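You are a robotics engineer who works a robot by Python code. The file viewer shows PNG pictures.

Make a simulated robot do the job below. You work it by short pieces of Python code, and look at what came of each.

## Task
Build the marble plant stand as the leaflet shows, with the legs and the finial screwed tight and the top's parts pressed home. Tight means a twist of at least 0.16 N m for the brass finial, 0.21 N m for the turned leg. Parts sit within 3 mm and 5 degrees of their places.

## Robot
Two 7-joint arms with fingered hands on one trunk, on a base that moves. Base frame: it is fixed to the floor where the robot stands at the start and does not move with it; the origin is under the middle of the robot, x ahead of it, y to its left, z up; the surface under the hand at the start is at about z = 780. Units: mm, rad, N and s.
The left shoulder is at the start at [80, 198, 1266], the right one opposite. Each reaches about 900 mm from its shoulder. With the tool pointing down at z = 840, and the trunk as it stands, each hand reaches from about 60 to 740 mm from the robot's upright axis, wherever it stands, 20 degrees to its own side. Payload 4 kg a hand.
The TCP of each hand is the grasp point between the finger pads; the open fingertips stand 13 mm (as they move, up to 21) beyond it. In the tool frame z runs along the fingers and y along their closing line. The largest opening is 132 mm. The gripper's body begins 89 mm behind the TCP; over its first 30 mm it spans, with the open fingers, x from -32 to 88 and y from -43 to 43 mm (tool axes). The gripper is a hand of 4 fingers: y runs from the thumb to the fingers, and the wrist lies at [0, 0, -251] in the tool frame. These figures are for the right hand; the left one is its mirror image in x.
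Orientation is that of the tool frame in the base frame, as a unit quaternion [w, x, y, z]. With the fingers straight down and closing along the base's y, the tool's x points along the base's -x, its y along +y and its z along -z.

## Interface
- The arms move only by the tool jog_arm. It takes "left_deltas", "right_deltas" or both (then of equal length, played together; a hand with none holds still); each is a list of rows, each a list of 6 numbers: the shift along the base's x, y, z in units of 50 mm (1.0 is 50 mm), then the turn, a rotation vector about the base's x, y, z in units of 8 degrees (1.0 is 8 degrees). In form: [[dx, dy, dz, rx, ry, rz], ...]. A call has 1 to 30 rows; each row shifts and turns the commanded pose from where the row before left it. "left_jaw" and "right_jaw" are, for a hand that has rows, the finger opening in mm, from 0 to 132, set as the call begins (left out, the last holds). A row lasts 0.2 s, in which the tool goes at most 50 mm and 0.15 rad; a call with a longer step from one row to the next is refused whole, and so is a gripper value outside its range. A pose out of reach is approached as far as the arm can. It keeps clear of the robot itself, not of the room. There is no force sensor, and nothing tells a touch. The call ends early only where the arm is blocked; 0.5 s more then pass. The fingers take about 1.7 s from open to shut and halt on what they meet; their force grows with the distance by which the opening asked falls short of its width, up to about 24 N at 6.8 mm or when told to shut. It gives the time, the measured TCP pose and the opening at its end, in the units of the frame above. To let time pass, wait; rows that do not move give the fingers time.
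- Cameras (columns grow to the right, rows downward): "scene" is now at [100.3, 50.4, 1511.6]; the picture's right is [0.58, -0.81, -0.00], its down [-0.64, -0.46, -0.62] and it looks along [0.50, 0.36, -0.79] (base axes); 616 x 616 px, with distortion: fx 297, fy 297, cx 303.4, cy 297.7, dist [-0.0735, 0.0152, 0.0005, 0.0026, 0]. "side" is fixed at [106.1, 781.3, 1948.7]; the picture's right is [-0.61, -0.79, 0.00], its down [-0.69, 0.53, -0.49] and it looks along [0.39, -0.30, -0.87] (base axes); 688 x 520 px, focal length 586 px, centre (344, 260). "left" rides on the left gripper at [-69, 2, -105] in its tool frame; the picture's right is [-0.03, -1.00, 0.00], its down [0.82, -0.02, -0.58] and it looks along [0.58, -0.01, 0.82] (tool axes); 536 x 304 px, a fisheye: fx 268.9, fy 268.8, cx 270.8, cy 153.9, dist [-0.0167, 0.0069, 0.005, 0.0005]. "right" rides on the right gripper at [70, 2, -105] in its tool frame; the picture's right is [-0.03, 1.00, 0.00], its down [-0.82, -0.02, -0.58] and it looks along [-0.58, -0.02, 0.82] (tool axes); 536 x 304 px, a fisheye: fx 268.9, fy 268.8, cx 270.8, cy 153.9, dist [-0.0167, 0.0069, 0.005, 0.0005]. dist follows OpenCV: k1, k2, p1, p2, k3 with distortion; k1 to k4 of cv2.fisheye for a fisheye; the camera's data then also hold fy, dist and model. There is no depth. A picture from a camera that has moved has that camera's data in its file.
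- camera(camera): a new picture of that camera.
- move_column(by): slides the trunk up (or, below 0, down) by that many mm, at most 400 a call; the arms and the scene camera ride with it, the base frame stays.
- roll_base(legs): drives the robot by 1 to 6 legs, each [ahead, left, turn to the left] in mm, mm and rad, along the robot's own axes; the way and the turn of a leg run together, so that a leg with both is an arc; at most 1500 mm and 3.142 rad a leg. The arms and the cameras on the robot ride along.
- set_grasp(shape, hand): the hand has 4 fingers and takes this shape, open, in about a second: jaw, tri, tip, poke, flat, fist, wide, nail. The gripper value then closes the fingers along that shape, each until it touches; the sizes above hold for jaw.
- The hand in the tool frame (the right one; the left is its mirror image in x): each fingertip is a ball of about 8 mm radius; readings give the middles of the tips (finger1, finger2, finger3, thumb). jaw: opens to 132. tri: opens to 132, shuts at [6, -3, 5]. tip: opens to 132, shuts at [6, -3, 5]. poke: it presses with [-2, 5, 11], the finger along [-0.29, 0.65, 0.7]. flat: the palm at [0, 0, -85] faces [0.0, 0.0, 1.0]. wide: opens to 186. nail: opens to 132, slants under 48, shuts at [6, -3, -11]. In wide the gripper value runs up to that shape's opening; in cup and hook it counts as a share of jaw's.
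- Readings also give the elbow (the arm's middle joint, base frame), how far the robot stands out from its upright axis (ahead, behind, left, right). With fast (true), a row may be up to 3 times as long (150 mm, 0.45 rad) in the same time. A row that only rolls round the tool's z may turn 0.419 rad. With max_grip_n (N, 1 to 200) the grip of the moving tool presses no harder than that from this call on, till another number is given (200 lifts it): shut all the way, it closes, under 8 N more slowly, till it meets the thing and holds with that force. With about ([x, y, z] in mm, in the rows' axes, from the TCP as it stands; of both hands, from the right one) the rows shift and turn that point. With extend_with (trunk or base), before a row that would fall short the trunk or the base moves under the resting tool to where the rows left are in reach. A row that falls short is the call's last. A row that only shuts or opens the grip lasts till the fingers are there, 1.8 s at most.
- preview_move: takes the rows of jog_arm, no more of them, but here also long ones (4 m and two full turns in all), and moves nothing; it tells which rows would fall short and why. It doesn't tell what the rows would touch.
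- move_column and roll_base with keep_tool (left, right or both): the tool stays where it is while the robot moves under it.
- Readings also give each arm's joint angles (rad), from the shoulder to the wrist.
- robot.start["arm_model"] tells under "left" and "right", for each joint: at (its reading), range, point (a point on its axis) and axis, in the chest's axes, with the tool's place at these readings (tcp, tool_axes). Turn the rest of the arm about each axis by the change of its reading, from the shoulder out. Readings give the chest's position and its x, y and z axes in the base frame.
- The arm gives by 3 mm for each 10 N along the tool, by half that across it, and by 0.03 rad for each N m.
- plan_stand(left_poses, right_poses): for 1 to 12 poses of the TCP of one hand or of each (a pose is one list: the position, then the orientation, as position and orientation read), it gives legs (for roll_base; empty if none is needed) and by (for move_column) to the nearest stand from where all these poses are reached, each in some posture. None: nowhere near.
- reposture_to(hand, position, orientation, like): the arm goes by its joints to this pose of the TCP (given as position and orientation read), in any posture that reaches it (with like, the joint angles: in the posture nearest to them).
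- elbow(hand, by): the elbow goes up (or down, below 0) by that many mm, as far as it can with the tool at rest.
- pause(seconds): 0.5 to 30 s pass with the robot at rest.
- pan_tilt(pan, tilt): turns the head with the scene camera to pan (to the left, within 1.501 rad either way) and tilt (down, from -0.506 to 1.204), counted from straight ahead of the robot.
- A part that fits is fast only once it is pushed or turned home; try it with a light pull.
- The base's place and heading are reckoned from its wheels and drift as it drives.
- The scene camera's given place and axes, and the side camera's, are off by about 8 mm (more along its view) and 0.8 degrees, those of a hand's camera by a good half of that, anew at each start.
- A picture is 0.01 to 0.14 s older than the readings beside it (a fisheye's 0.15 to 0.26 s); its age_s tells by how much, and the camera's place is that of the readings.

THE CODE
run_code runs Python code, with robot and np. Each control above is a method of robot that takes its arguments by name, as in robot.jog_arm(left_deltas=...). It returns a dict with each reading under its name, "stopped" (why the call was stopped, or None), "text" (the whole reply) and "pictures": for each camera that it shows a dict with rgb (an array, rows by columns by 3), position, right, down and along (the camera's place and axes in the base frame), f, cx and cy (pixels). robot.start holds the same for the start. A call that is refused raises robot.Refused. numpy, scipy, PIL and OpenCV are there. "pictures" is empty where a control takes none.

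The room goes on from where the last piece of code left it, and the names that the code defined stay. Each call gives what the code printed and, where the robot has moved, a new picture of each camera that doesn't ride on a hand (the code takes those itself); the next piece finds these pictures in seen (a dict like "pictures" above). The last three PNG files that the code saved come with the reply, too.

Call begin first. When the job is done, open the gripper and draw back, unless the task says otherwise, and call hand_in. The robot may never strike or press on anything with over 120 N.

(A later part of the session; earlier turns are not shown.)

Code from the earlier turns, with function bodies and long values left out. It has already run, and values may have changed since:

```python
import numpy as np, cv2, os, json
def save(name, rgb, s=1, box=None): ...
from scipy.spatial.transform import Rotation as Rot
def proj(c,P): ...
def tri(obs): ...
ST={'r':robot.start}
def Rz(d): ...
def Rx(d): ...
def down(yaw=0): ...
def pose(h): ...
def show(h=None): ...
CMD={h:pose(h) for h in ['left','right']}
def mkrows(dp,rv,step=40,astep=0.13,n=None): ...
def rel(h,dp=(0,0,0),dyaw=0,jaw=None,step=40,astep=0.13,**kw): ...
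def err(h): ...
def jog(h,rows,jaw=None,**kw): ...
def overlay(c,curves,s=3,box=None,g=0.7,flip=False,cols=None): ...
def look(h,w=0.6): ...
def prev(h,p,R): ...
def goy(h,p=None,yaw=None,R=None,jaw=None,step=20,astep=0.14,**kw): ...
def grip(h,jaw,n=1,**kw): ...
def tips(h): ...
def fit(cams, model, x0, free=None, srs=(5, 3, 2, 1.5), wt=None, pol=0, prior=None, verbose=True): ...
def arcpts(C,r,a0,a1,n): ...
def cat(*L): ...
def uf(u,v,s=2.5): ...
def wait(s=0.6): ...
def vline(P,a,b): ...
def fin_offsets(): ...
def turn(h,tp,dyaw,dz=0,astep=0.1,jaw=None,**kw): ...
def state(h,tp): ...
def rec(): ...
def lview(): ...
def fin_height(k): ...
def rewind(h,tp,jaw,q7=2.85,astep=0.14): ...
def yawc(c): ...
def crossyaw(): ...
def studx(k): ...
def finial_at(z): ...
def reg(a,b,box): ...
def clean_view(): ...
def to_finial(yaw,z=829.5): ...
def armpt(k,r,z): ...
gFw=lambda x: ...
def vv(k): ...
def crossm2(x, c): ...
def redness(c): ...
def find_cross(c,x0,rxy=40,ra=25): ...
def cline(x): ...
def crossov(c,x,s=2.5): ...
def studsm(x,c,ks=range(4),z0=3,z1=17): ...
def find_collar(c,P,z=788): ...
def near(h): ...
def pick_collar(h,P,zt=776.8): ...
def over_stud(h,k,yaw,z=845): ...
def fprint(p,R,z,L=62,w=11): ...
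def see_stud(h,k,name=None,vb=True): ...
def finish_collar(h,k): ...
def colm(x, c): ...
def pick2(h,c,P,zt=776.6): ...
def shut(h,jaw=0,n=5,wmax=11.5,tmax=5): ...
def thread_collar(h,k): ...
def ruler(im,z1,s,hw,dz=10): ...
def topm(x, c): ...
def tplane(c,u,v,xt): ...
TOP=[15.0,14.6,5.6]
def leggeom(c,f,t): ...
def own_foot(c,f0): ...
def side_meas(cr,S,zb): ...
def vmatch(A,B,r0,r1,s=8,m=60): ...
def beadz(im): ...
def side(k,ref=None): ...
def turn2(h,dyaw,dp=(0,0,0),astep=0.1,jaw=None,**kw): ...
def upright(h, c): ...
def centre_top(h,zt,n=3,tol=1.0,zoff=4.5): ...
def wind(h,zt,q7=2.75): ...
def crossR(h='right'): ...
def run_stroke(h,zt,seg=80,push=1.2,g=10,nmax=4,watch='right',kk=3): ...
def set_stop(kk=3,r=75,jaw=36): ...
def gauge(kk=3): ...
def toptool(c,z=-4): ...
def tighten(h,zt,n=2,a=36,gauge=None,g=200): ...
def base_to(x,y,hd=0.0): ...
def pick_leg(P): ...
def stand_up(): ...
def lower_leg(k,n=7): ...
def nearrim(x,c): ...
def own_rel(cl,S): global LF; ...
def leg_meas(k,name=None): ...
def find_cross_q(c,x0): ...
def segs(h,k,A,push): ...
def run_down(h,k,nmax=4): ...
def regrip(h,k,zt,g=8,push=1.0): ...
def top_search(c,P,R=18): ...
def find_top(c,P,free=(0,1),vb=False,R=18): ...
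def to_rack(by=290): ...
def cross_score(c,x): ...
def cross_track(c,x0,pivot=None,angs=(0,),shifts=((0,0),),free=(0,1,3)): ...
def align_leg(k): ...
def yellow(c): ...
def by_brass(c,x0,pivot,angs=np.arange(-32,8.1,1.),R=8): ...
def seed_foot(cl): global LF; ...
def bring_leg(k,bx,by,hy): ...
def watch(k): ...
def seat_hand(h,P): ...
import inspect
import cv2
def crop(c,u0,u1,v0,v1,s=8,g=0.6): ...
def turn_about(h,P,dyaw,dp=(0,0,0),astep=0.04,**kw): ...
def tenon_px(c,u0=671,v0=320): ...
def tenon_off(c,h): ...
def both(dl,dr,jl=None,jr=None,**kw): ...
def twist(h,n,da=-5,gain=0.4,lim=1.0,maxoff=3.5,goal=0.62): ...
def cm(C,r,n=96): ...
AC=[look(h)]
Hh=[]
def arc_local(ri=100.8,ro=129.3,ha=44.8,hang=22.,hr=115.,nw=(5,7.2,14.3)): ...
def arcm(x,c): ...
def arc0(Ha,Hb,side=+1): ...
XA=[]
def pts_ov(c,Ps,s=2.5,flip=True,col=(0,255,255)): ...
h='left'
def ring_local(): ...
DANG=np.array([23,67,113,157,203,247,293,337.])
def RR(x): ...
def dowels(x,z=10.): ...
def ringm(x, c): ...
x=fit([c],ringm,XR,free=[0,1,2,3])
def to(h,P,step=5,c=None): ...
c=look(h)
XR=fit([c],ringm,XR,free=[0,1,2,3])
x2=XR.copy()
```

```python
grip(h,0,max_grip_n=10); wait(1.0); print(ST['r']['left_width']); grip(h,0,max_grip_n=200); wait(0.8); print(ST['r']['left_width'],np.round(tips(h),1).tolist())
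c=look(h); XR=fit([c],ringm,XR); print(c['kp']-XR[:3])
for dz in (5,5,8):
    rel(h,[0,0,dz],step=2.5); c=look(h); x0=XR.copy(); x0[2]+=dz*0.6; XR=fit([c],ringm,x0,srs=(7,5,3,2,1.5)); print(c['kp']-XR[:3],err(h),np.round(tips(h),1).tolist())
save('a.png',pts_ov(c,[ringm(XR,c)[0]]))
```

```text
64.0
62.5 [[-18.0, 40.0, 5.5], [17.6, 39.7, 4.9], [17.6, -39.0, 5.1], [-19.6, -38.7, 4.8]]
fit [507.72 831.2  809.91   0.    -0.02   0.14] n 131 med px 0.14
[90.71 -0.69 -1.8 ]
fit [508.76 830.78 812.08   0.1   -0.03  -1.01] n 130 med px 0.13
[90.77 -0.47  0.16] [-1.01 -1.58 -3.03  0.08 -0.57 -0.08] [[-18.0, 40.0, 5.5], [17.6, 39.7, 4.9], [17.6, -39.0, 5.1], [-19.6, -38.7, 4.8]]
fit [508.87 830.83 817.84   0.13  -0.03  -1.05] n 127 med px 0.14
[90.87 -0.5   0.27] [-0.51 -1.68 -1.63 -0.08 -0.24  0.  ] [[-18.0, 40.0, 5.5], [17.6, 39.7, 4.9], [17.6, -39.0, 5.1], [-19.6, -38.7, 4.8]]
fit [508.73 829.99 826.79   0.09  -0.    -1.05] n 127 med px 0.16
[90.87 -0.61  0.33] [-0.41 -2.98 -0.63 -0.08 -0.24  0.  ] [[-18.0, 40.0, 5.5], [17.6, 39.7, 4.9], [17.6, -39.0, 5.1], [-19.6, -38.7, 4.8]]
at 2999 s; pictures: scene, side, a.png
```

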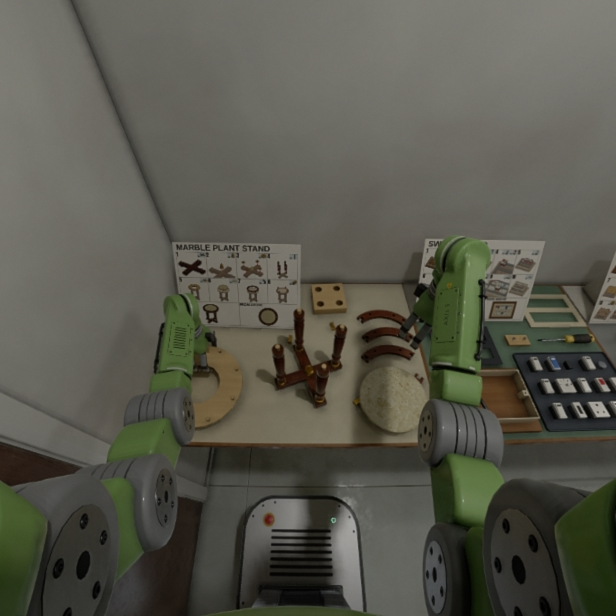

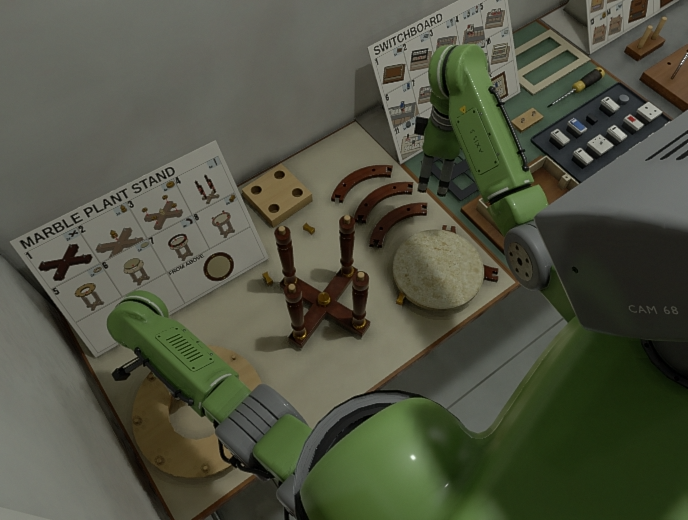

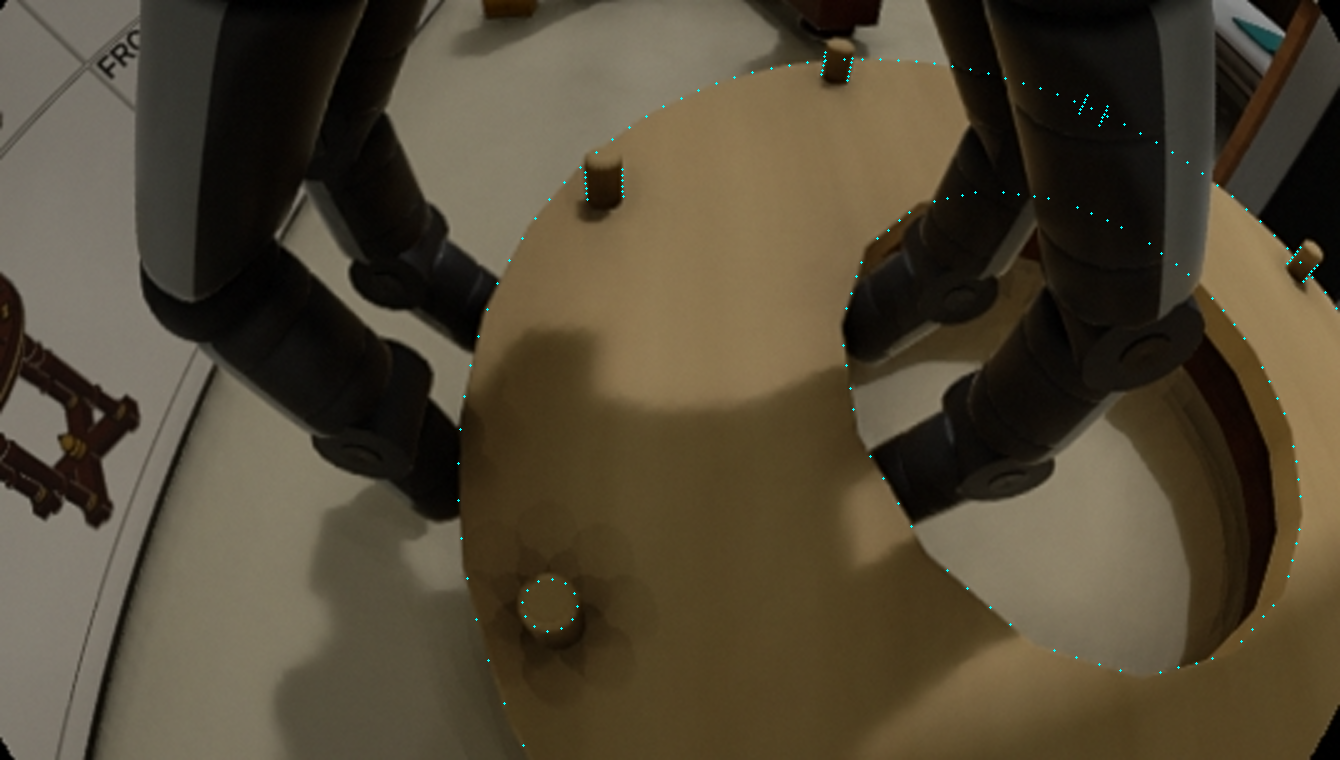

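```python
wait(8); c=look('left'); XR=fit([c],ringm,XR); print(c['kp']-XR[:3],ST['r']['left_width'])
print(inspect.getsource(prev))
for p,R in [([559,340,1075],Rx(15)@down(90)),([559,335,1055],Rx(20)@down(90)),([559,335,1000],Rx(30)@down(90))]:
    print(p); prev('right',p,R)
for p,yw in [([600,780,1070],100),([645,538,1070],111.6),([590,515,1070],111.6),([645,538,1100],111.6)]:
    print(p); prev('left',p,down(yw))
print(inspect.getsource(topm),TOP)
```

```text
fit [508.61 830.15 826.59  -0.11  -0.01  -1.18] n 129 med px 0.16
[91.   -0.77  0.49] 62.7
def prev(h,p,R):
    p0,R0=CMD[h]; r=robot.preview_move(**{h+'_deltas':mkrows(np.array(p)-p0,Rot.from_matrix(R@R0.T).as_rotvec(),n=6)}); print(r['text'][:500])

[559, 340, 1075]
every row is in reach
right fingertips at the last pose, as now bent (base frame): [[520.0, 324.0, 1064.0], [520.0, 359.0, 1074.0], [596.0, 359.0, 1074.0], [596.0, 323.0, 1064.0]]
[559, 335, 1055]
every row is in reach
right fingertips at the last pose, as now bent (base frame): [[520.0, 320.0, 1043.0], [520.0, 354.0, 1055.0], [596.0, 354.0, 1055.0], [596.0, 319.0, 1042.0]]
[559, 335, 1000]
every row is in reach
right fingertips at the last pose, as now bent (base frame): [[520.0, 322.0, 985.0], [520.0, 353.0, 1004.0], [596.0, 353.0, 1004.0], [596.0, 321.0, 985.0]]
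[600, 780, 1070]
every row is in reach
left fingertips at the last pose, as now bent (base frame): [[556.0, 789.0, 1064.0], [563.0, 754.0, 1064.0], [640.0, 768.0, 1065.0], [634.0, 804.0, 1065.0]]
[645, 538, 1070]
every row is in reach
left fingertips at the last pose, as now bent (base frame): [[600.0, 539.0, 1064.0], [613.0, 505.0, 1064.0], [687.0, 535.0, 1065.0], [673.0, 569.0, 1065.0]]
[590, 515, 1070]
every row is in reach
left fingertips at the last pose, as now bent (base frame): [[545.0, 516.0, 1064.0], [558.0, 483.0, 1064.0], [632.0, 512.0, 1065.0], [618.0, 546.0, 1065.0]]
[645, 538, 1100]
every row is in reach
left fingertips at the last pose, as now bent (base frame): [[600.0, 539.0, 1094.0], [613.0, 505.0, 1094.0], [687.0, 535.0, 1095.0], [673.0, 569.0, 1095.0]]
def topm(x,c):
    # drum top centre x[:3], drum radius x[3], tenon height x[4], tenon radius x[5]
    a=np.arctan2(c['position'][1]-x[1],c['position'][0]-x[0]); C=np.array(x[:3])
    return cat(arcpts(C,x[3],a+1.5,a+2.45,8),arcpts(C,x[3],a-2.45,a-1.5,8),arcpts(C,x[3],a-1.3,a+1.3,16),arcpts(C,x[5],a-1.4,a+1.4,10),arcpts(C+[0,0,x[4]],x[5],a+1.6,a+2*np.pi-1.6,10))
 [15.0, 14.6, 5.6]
at 3008 s; pictures: scene, side
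```

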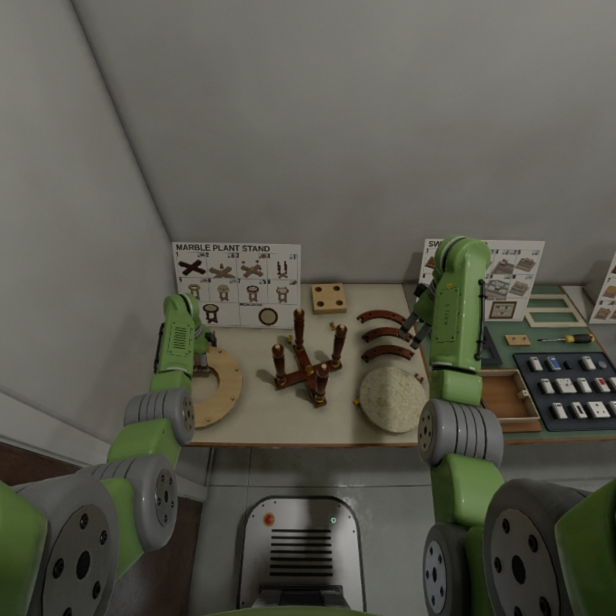

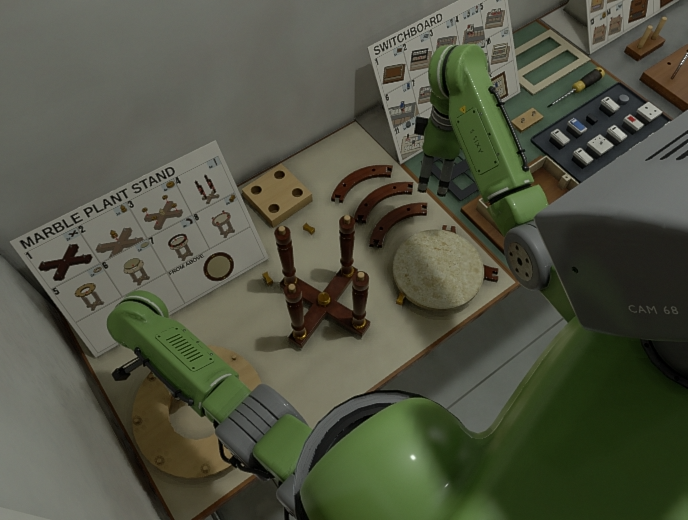

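```python
for th,z in [(35,950),(40,930),(45,930),(50,920),(60,920)]:
    for yaw in (90,60):
        R=Rz(yaw-90)@Rx(th)@down(90); p=np.array([559,504,z])-170*np.array([np.cos(np.radians(yaw)),np.sin(np.radians(yaw)),0])
        p0,R0=CMD['right']; r=robot.preview_move(right_deltas=mkrows(p-p0,Rot.from_matrix(R@R0.T).as_rotvec(),n=8)); print(th,z,yaw,np.round(p),r['text'].split('right fingertips')[0][:260])
```

```text
35 950 90 [559. 334. 950.] every row is in reach

35 950 60 [474. 357. 950.] right hand would fall short: row 8 (row 8: joint 5 at its end (1 is at the shoulder); short by 22.0 mm and 0.087 rad; another posture of the arm reaches the last pose; with extend_with the robot looks for a place from which the rows are in reach)

40 930 90 [559. 334. 930.] right hand would fall short: row 8 (row 8: joint 5 at its end (1 is at the shoulder); short by 15.0 mm and 0.105 rad; another posture of the arm reaches the last pose; with extend_with the robot looks for a place from which the rows are in reach)

40 930 60 [474. 357. 930.] right hand would fall short: row 7, 8 (row 7: joint 5 at its end (1 is at the shoulder); short by 21.0 mm and 0.087 rad; another posture of the arm reaches the last pose; with extend_with the robot looks for a place from which the rows are in reach)

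45 930 90 [559. 334. 930.] right hand would fall short: row 7, 8 (row 7: joint 5 at its end (1 is at the shoulder); short by 6.0 mm and 0.035 rad; another posture of the arm reaches the last pose; with extend_with the robot looks for a place from which the rows are in reach)

45 930 60 [474. 357. 930.] right hand would fall short: row 6, 7, 8 (row 6: joint 5 at its end (1 is at the shoulder); short by 11.0 mm and 0.052 rad; another posture of the arm reaches the last pose; with extend_with the robot looks for a place from which the rows are in reach)

50 920 90 [559. 334. 920.] right hand would fall short: row 7, 8 (row 7: joint 5 at its end (1 is at the shoulder); short by 21.0 mm and 0.14 rad; another posture of the arm reaches the last pose; with extend_with the robot looks for a place from which the rows are in reach)

50 920 60 [474. 357. 920.] right hand would fall short: row 6, 7, 8 (row 6: joint 5 at its end (1 is at the shoulder); short by 24.0 mm and 0.105 rad; another posture of the arm reaches the last pose; with extend_with the robot looks for a place from which the rows are in reach)

60 920 90 [559. 334. 920.] right hand would fall short: row 6, 7, 8 (row 6: joint 5 at its end (1 is at the shoulder); short by 19.0 mm and 0.157 rad; another posture of the arm reaches the last pose; with extend_with the robot looks for a place from which the rows are in reach)

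60 920 60 [474. 357. 920.] right hand would fall short: row 5, 6, 7, 8 (row 5: joint 5 at its end (1 is at the shoulder); short by 21.0 mm and 0.122 rad; another posture of the arm reaches the last pose; with extend_with the robot looks for a place from which the rows are in reach)
at 3008 s; pictures: scene, side
```

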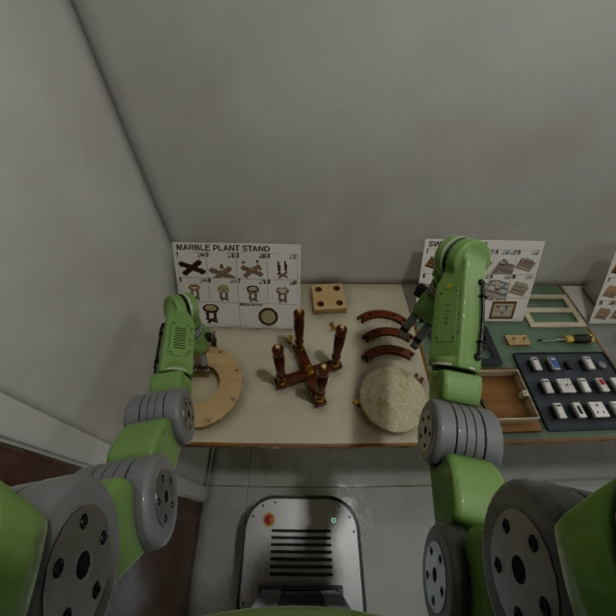

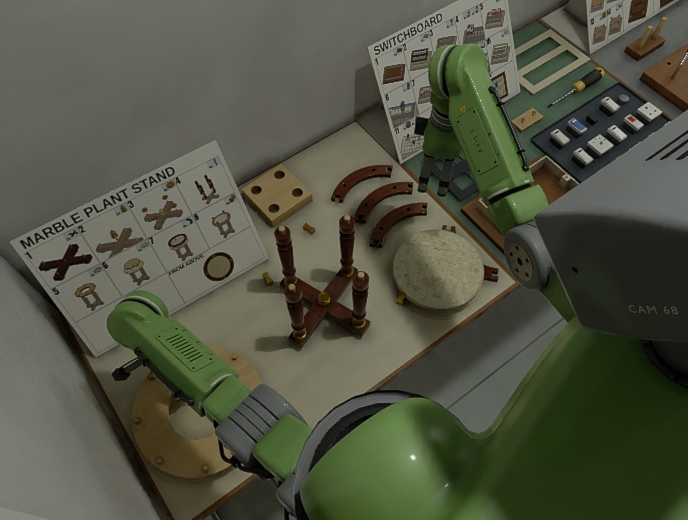

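```python
h='right'
goy(h,[559,270,1040],90,jaw=132,step=15,astep=0.12)
goy(h,[559,335,1065],R=Rx(15)@down(90),step=10,astep=0.1); cr_hi=look(h); save('b.png',overlay(cr_hi,[],2.5,flip=True))
goy(h,[559,320,990],R=Rx(28)@down(90),step=10,astep=0.1)
goy(h,[559,330,950],R=Rx(34)@down(90),step=8,astep=0.06); show()
cr=look(h); save('a.png',overlay(cr,[],2.5,flip=True)); print(cr['position'])
```

```text
left [600.8 830.4 827.9] yaw 90.0 z [0.004, -0.001, -1.0] w 62.7 jaw q [0.22, 0.28, 0.48, 0.67, 2.62, 1.71, -0.74]
right [557.5 331.4 947.7] yaw 89.9 z [-0.001, 0.561, -0.828] w 131.5 jaw q [0.31, 0.02, 0.77, 0.91, 2.87, 2.34, -1.05]
base [44.5, 522.4, -0.001] chest [45.4, 525.6, 1415.9] t 3016.7 out [630.0, 275.0, 400.0, 394.0]
[550.48 218.07 993.45]
at 3017 s; pictures: scene, side, b.png, a.png
```

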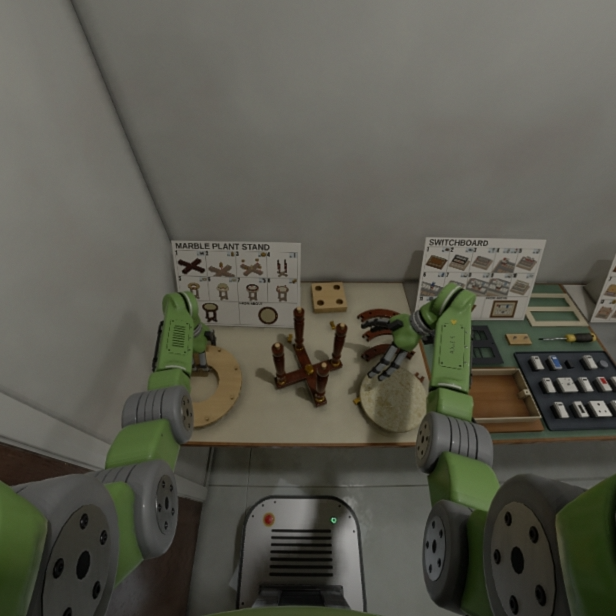

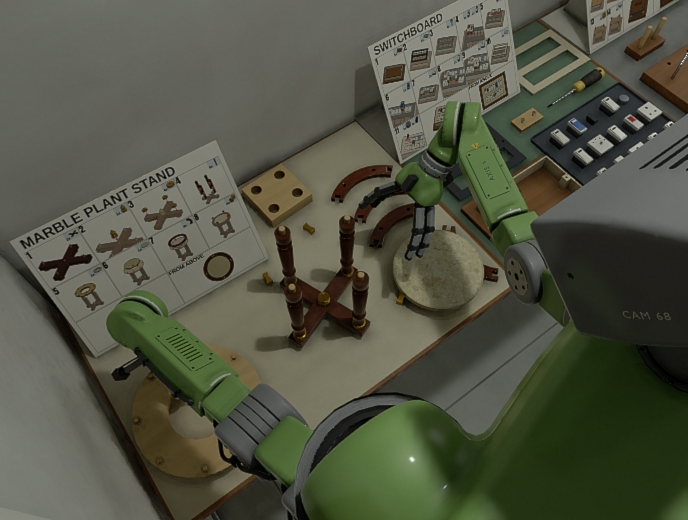

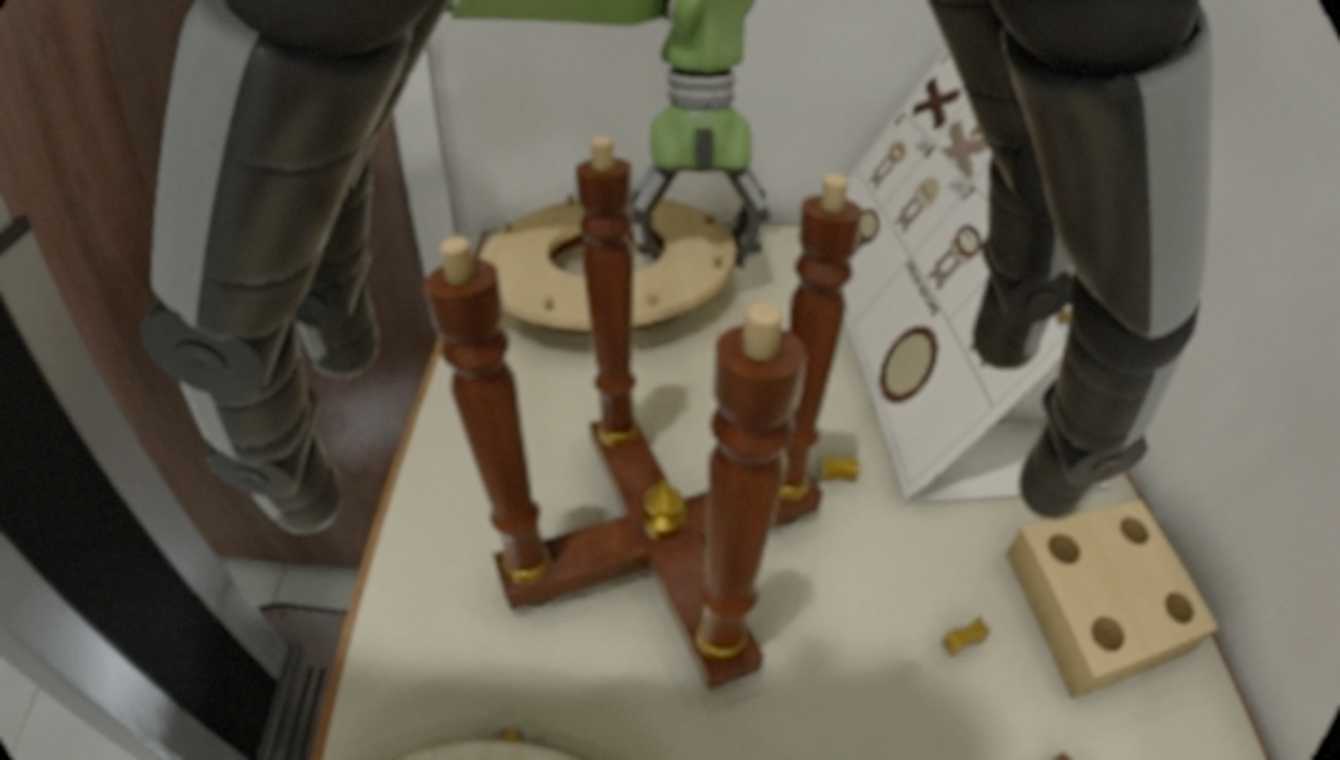

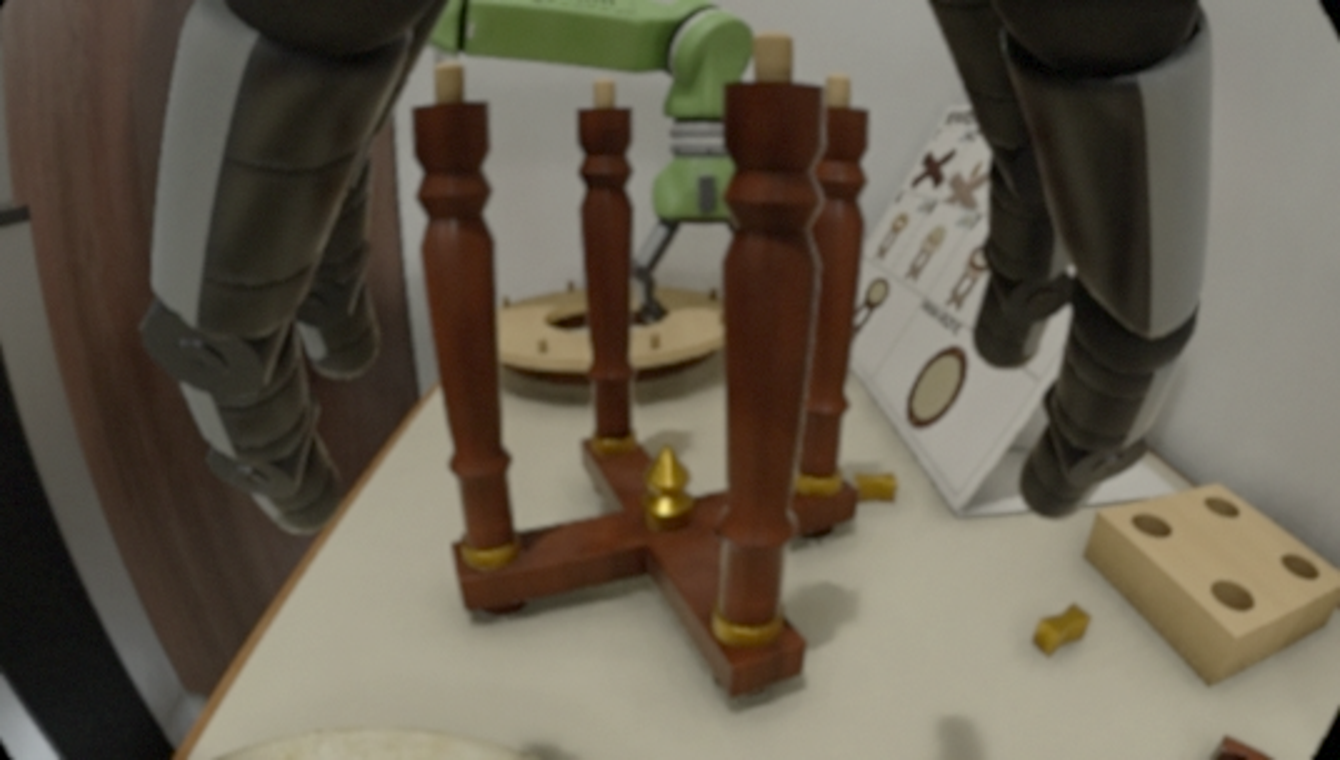

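```python
T4=[]
for a,b in [((763,314),(773,36)),((835,180),(839,77)),((602,143),(604,82)),((456,245),(450,65))]:
    P,e=tri([(cr_hi,*uf(*a)),(cr,*uf(*b))]); T4.append(P); print(P,np.round(e,2))
T4=np.array(T4); print(T4.mean(0),np.linalg.norm(T4[0]-T4[2]),np.linalg.norm(T4[1]-T4[3]))
def legpos(x,z=0): 
    a=np.radians(x[3]+np.array([-90,0,90,180.])); return np.stack([x[0]+x[4]*np.cos(a),x[1]+x[4]*np.sin(a),x[2]+z+0*a],1)
def vflank(C,r,zs,c):
    v=np.array(c['position'])-C; v[2]=0; v/=np.linalg.norm(v); w=np.array([-v[1],v[0],0])
    P=[C+s*r*w+[0,0,z] for s in (-1,1) for z in zs]; return np.array(P),np.tile([0,0,1.],(len(P),1))
def standm(x,c,ks=(0,1,2,3)):
    # x=[cx,cy,z of drum tops,yaw of k1,radius, tenon r, tenon h, drum r]
    out=[]; L=legpos(x)
    for k in ks:
        C=L[k]; a=np.arctan2(c['position'][1]-C[1],c['position'][0]-C[0]); above=c['position'][2]>x[2]+20
        out.append(vflank(C,x[5],np.linspace(2,11,7),c)); out.append(vflank(C,x[7],np.linspace(-11,-2,5),c))
        if above:
            out.append(arcpts(C,x[5],a-1.2,a+1.2,6)); out.append(arcpts(C+[0,0,x[6]],x[5]-0.9,a+2.2,a+2*np.pi-2.2,6))
        else:
            out.append(arcpts(C,x[7],a-1.2,a+1.2,8)); out.append(arcpts(C+[0,0,x[6]],x[5]-0.9,a-1,a+1,6))
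    return cat(*out)
m=T4.mean(0); d=T4[1]-T4[3]
XS=fit([cr_hi,cr],standm,[m[0],m[1],m[2]-14.6,np.degrees(np.arctan2(d[1],d[0])),87.5,5.8,14.6,15],srs=(3,2,1.5))
for cc in (cr_hi,cr): fit([cc],standm,XS,free=[0,1,2,3],srs=(2,1.5))
save('a.png',pts_ov(cr,[standm(XS,cr)[0]]));save('b.png',pts_ov(cr_hi,[standm(XS,cr_hi)[0]]))
```

```text
[ 588.04  418.49 1024.93] [0.07 0.07]
[ 640.42  530.98 1024.58] [0.38 0.38]
[ 528.52  582.38 1024.45] [0.12 0.12]
[ 477.07  470.36 1025.61] [0.07 0.07]
[ 558.51  500.55 1024.89] 174.3629381046518 174.23834668859644
fit [ 558.44  504.18 1009.69   20.14   88.63    5.84   14.56   15.11] n 141 med px 0.18
fit [ 558.47  503.93 1009.85   20.06   88.63    5.84   14.56   15.11] n 109 med px 0.23
fit [ 558.44  505.51 1009.81   20.28   88.63    5.84   14.56   15.11] n 32 med px 0.11
at 3017 s; pictures: a.png, b.png
```

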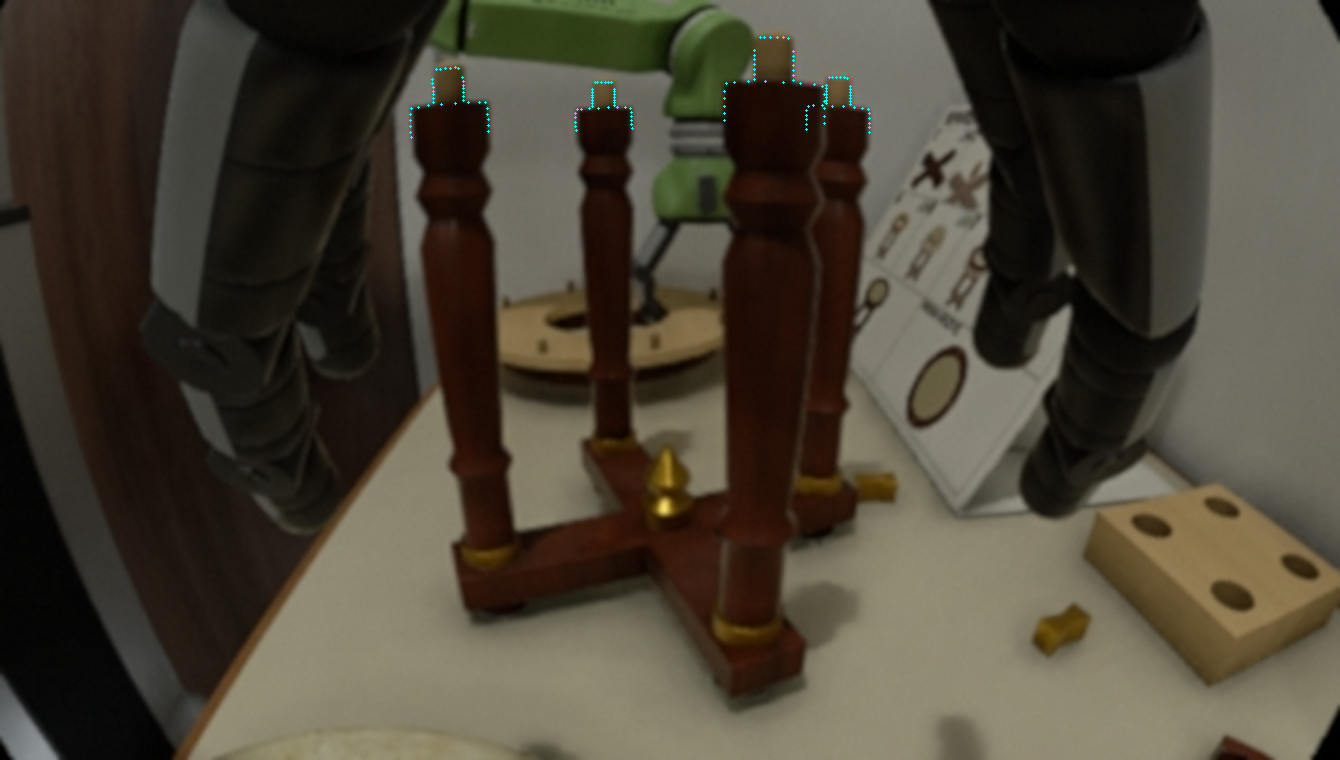

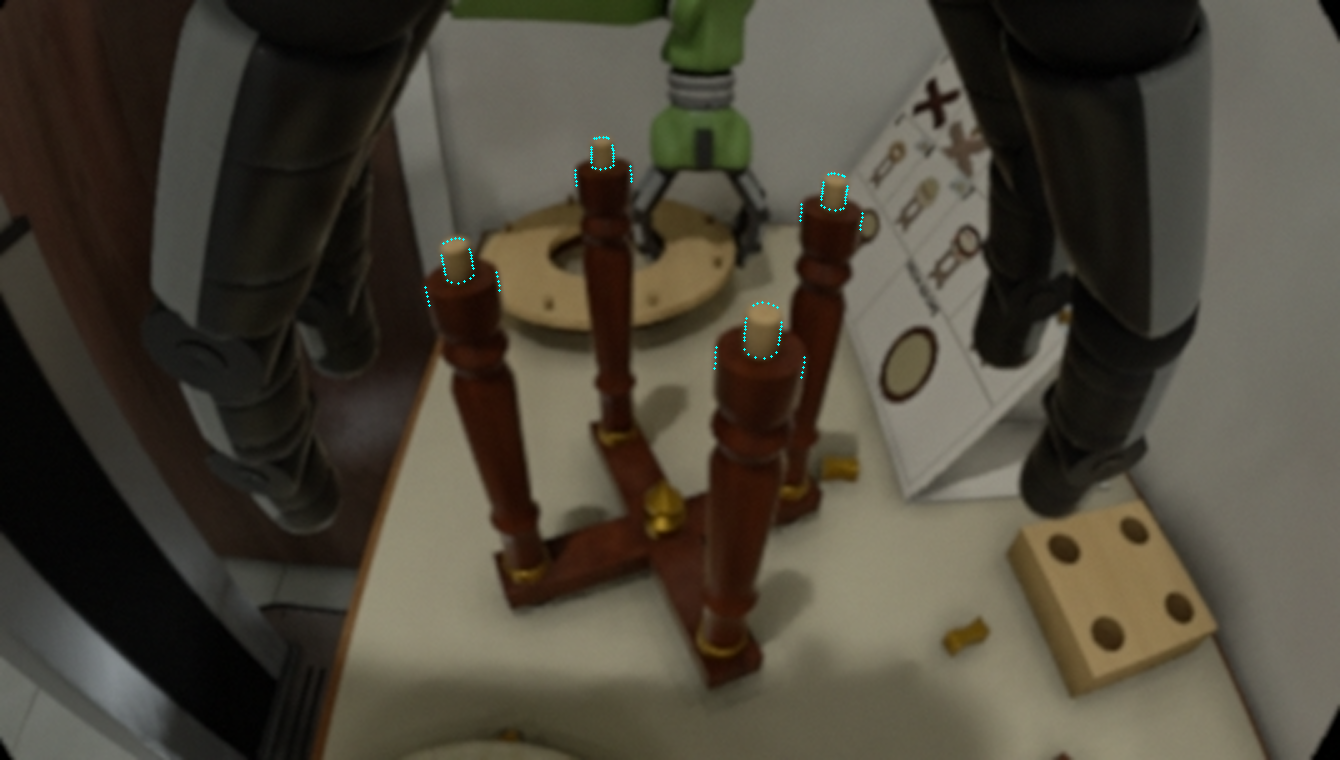

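```python
h='left'
def pose6(C,R):
    n=R[:,2]; ax=np.cross([0,0,1],n); s=np.linalg.norm(ax); rv=ax/s*np.arcsin(s) if s>1e-9 else np.zeros(3)
    R2=Rot.from_rotvec(rv).as_matrix().T@R; return np.array([*C,np.degrees(np.arctan2(R2[1,0],R2[0,0])),*np.degrees(rv[:2])])
INH={}
def inhand(h,c,model,x0=None,free=range(6),srs=(4,2.5,1.5),extra=(),**kw):
    if x0 is None:
        p,R=INH[h]; x0=np.r_[pose6(c['kp']+c['kR']@p,c['kR']@R),extra]
    x=fit([c],model,x0,free=list(free),srs=srs,**kw); INH[h]=(c['kR'].T@(x[:3]-c['kp']),c['kR'].T@RR(x)); return x
def move_part(h,x,C,yaw,step=8,astep=0.05,g=1.0,c=None):
    # rigid move that takes the held part from pose x to level pose (C,yaw)
    dR=Rz(yaw)@RR(x).T; rv=Rot.from_matrix(dR).as_rotvec()*g; dR=Rot.from_rotvec(rv).as_matrix()
    kp=c['kp']; dp=(x[:3]+g*(np.array(C,float)-x[:3]))+dR@(kp-x[:3])-kp
    return jog(h,mkrows(dp,rv,step,astep))
c=look(h); XR=inhand(h,c,ringm,XR); print(INH[h][0])
rel(h,[0,-35,25],step=5); rel(h,[0,0,1076-pose(h)[0][2]],step=10)
c=look(h); XR=inhand(h,c,ringm); print(INH[h][0])
move_part(h,XR,[505,760,1076],20.2,c=c)
c=look(h); XR=inhand(h,c,ringm); print(INH[h][0]); show()
cr=look('right',0)
save('a.png',pts_ov(c,[ringm(XR,c)[0]])); save('b.png',pts_ov(cr,[ringm(XR,cr)[0]]))
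```

```text
fit [509.41 831.26 827.01  -0.1   -0.09  -1.24] n 128 med px 0.15
[-0.66 91.04 -0.01]
fit [ 508.24  795.54 1074.98   -0.01   -0.12   -1.7 ] n 125 med px 0.17
[-0.66 91.1   0.95]
fit [ 505.22  761.08 1075.44   20.39   -0.5    -0.15] n 120 med px 0.15
[-0.77 91.01  0.78]
left [ 590.4  792.3 1073.8] yaw 110.4 z [-0.025, -0.004, -1.0] w 62.7 jaw q [0.15, 0.06, 1.25, 0.66, 2.04, 2.65, -0.9]
right [557.7 331.2 947.7] yaw 89.8 z [0.001, 0.562, -0.827] w 131.5 jaw q [0.31, 0.02, 0.75, 0.92, 2.86, 2.34, -1.05]
base [44.5, 522.4, -0.001] chest [45.4, 525.5, 1416.2] t 3028.6 out [626.0, 275.0, 359.0, 394.0]
at 3029 s; pictures: scene, side, a.png, b.png
```

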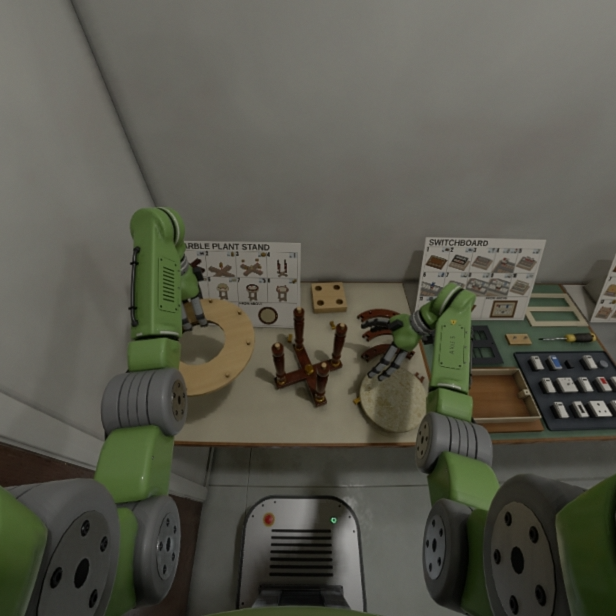

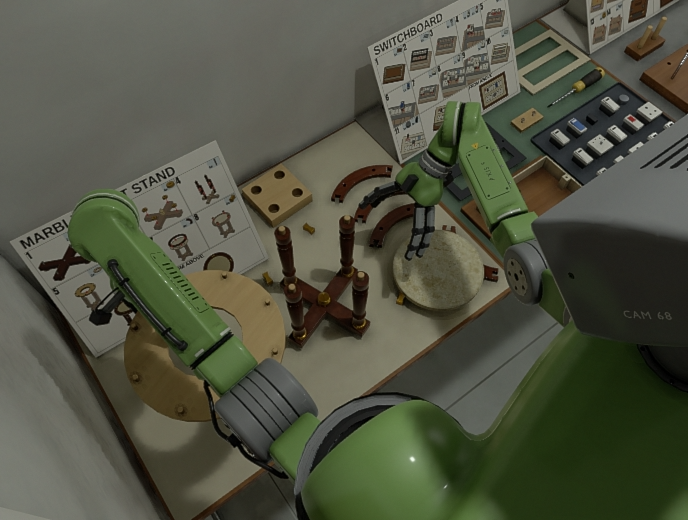

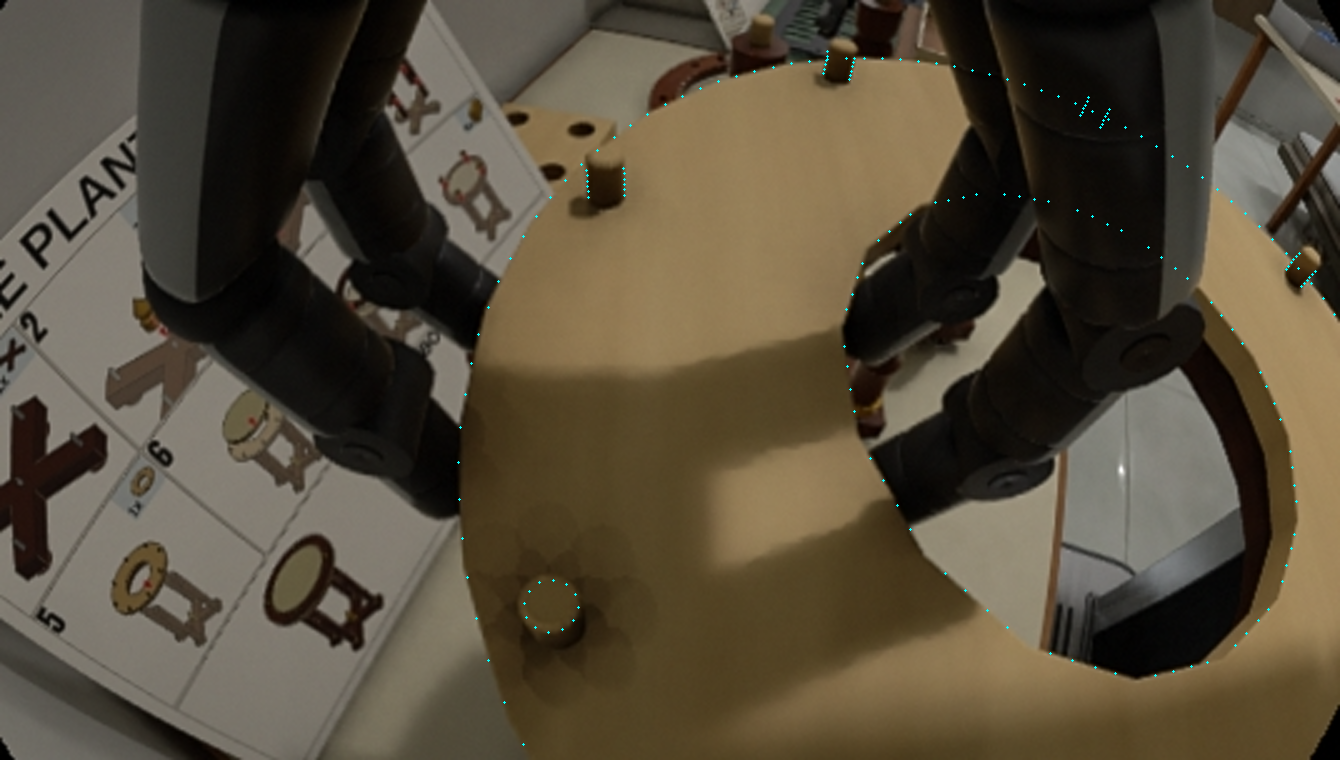

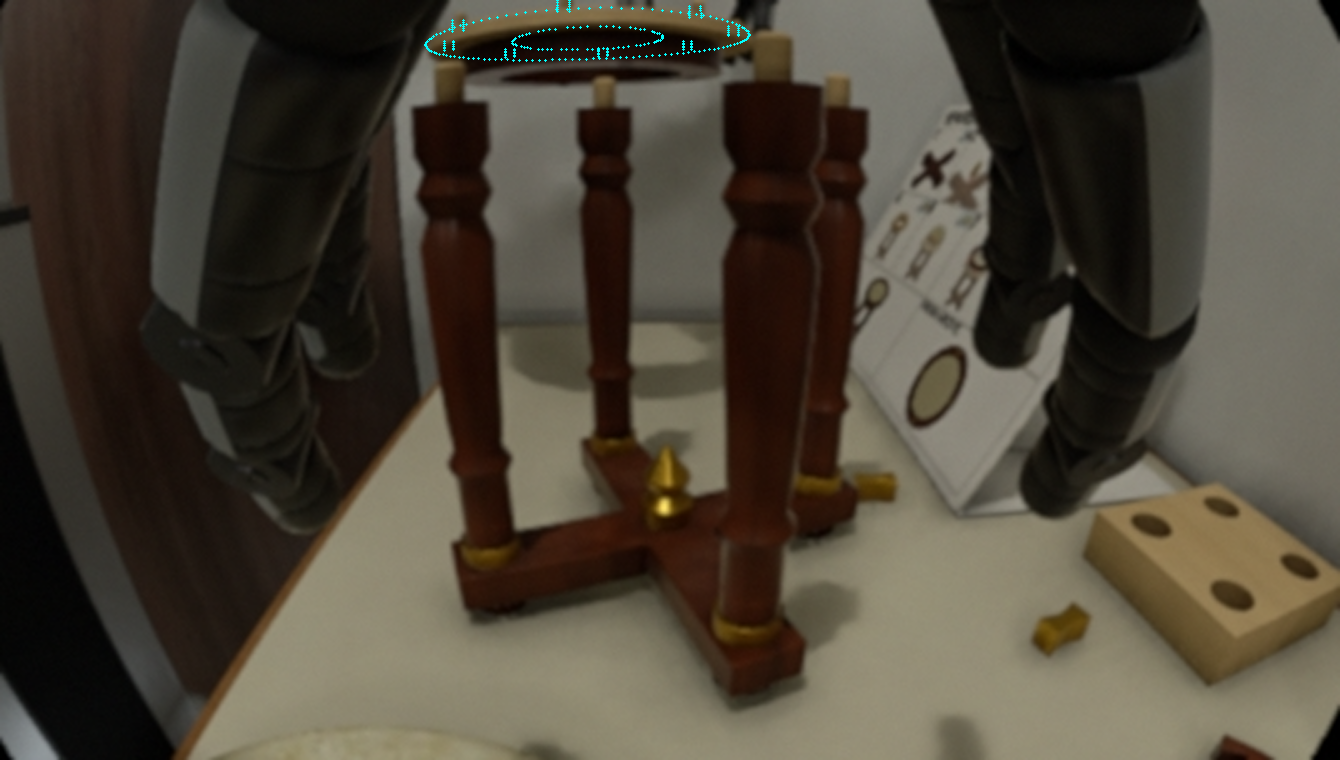

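```python
u=np.array([np.cos(np.radians(20.2)),np.sin(np.radians(20.2)),0]); v=np.array([-u[1],u[0],0]); C0=np.array([558.4,503.5,1072])
move_part(h,XR,C0+55*v+35*u,20.2,step=10,c=c)
c=look(h); XR=inhand(h,c,ringm); c2=c; show('left')
xs=XS.copy(); xs[2]=1007.5
save('a.png',pts_ov(c,[ringm(XR,c)[0],standm(xs,c)[0]]))
move_part(h,XR,C0-48*u-5*v,20.2,step=8,c=c)
c=look(h); XR=inhand(h,c,ringm); c3=c; cr=look('right',0)
save('b.png',pts_ov(c,[ringm(XR,c)[0],standm(xs,c)[0]])); save('c.png',pts_ov(cr,[]))
```

```text
fit [ 571.77  567.7  1070.74   20.34    0.38    0.25] n 137 med px 0.14
left [ 657.1  598.4 1069.9] yaw 110.4 z [-0.033, 0.006, -0.999] w 62.5 jaw q [-0.22, 0.52, 0.74, 0.64, 2.14, 2.52, -0.42]
fit [ 513.17  480.96 1073.34   20.07   -0.23   -0.19] n 135 med px 0.12
at 3038 s; pictures: scene, side, a.png, b.png, c.png
```

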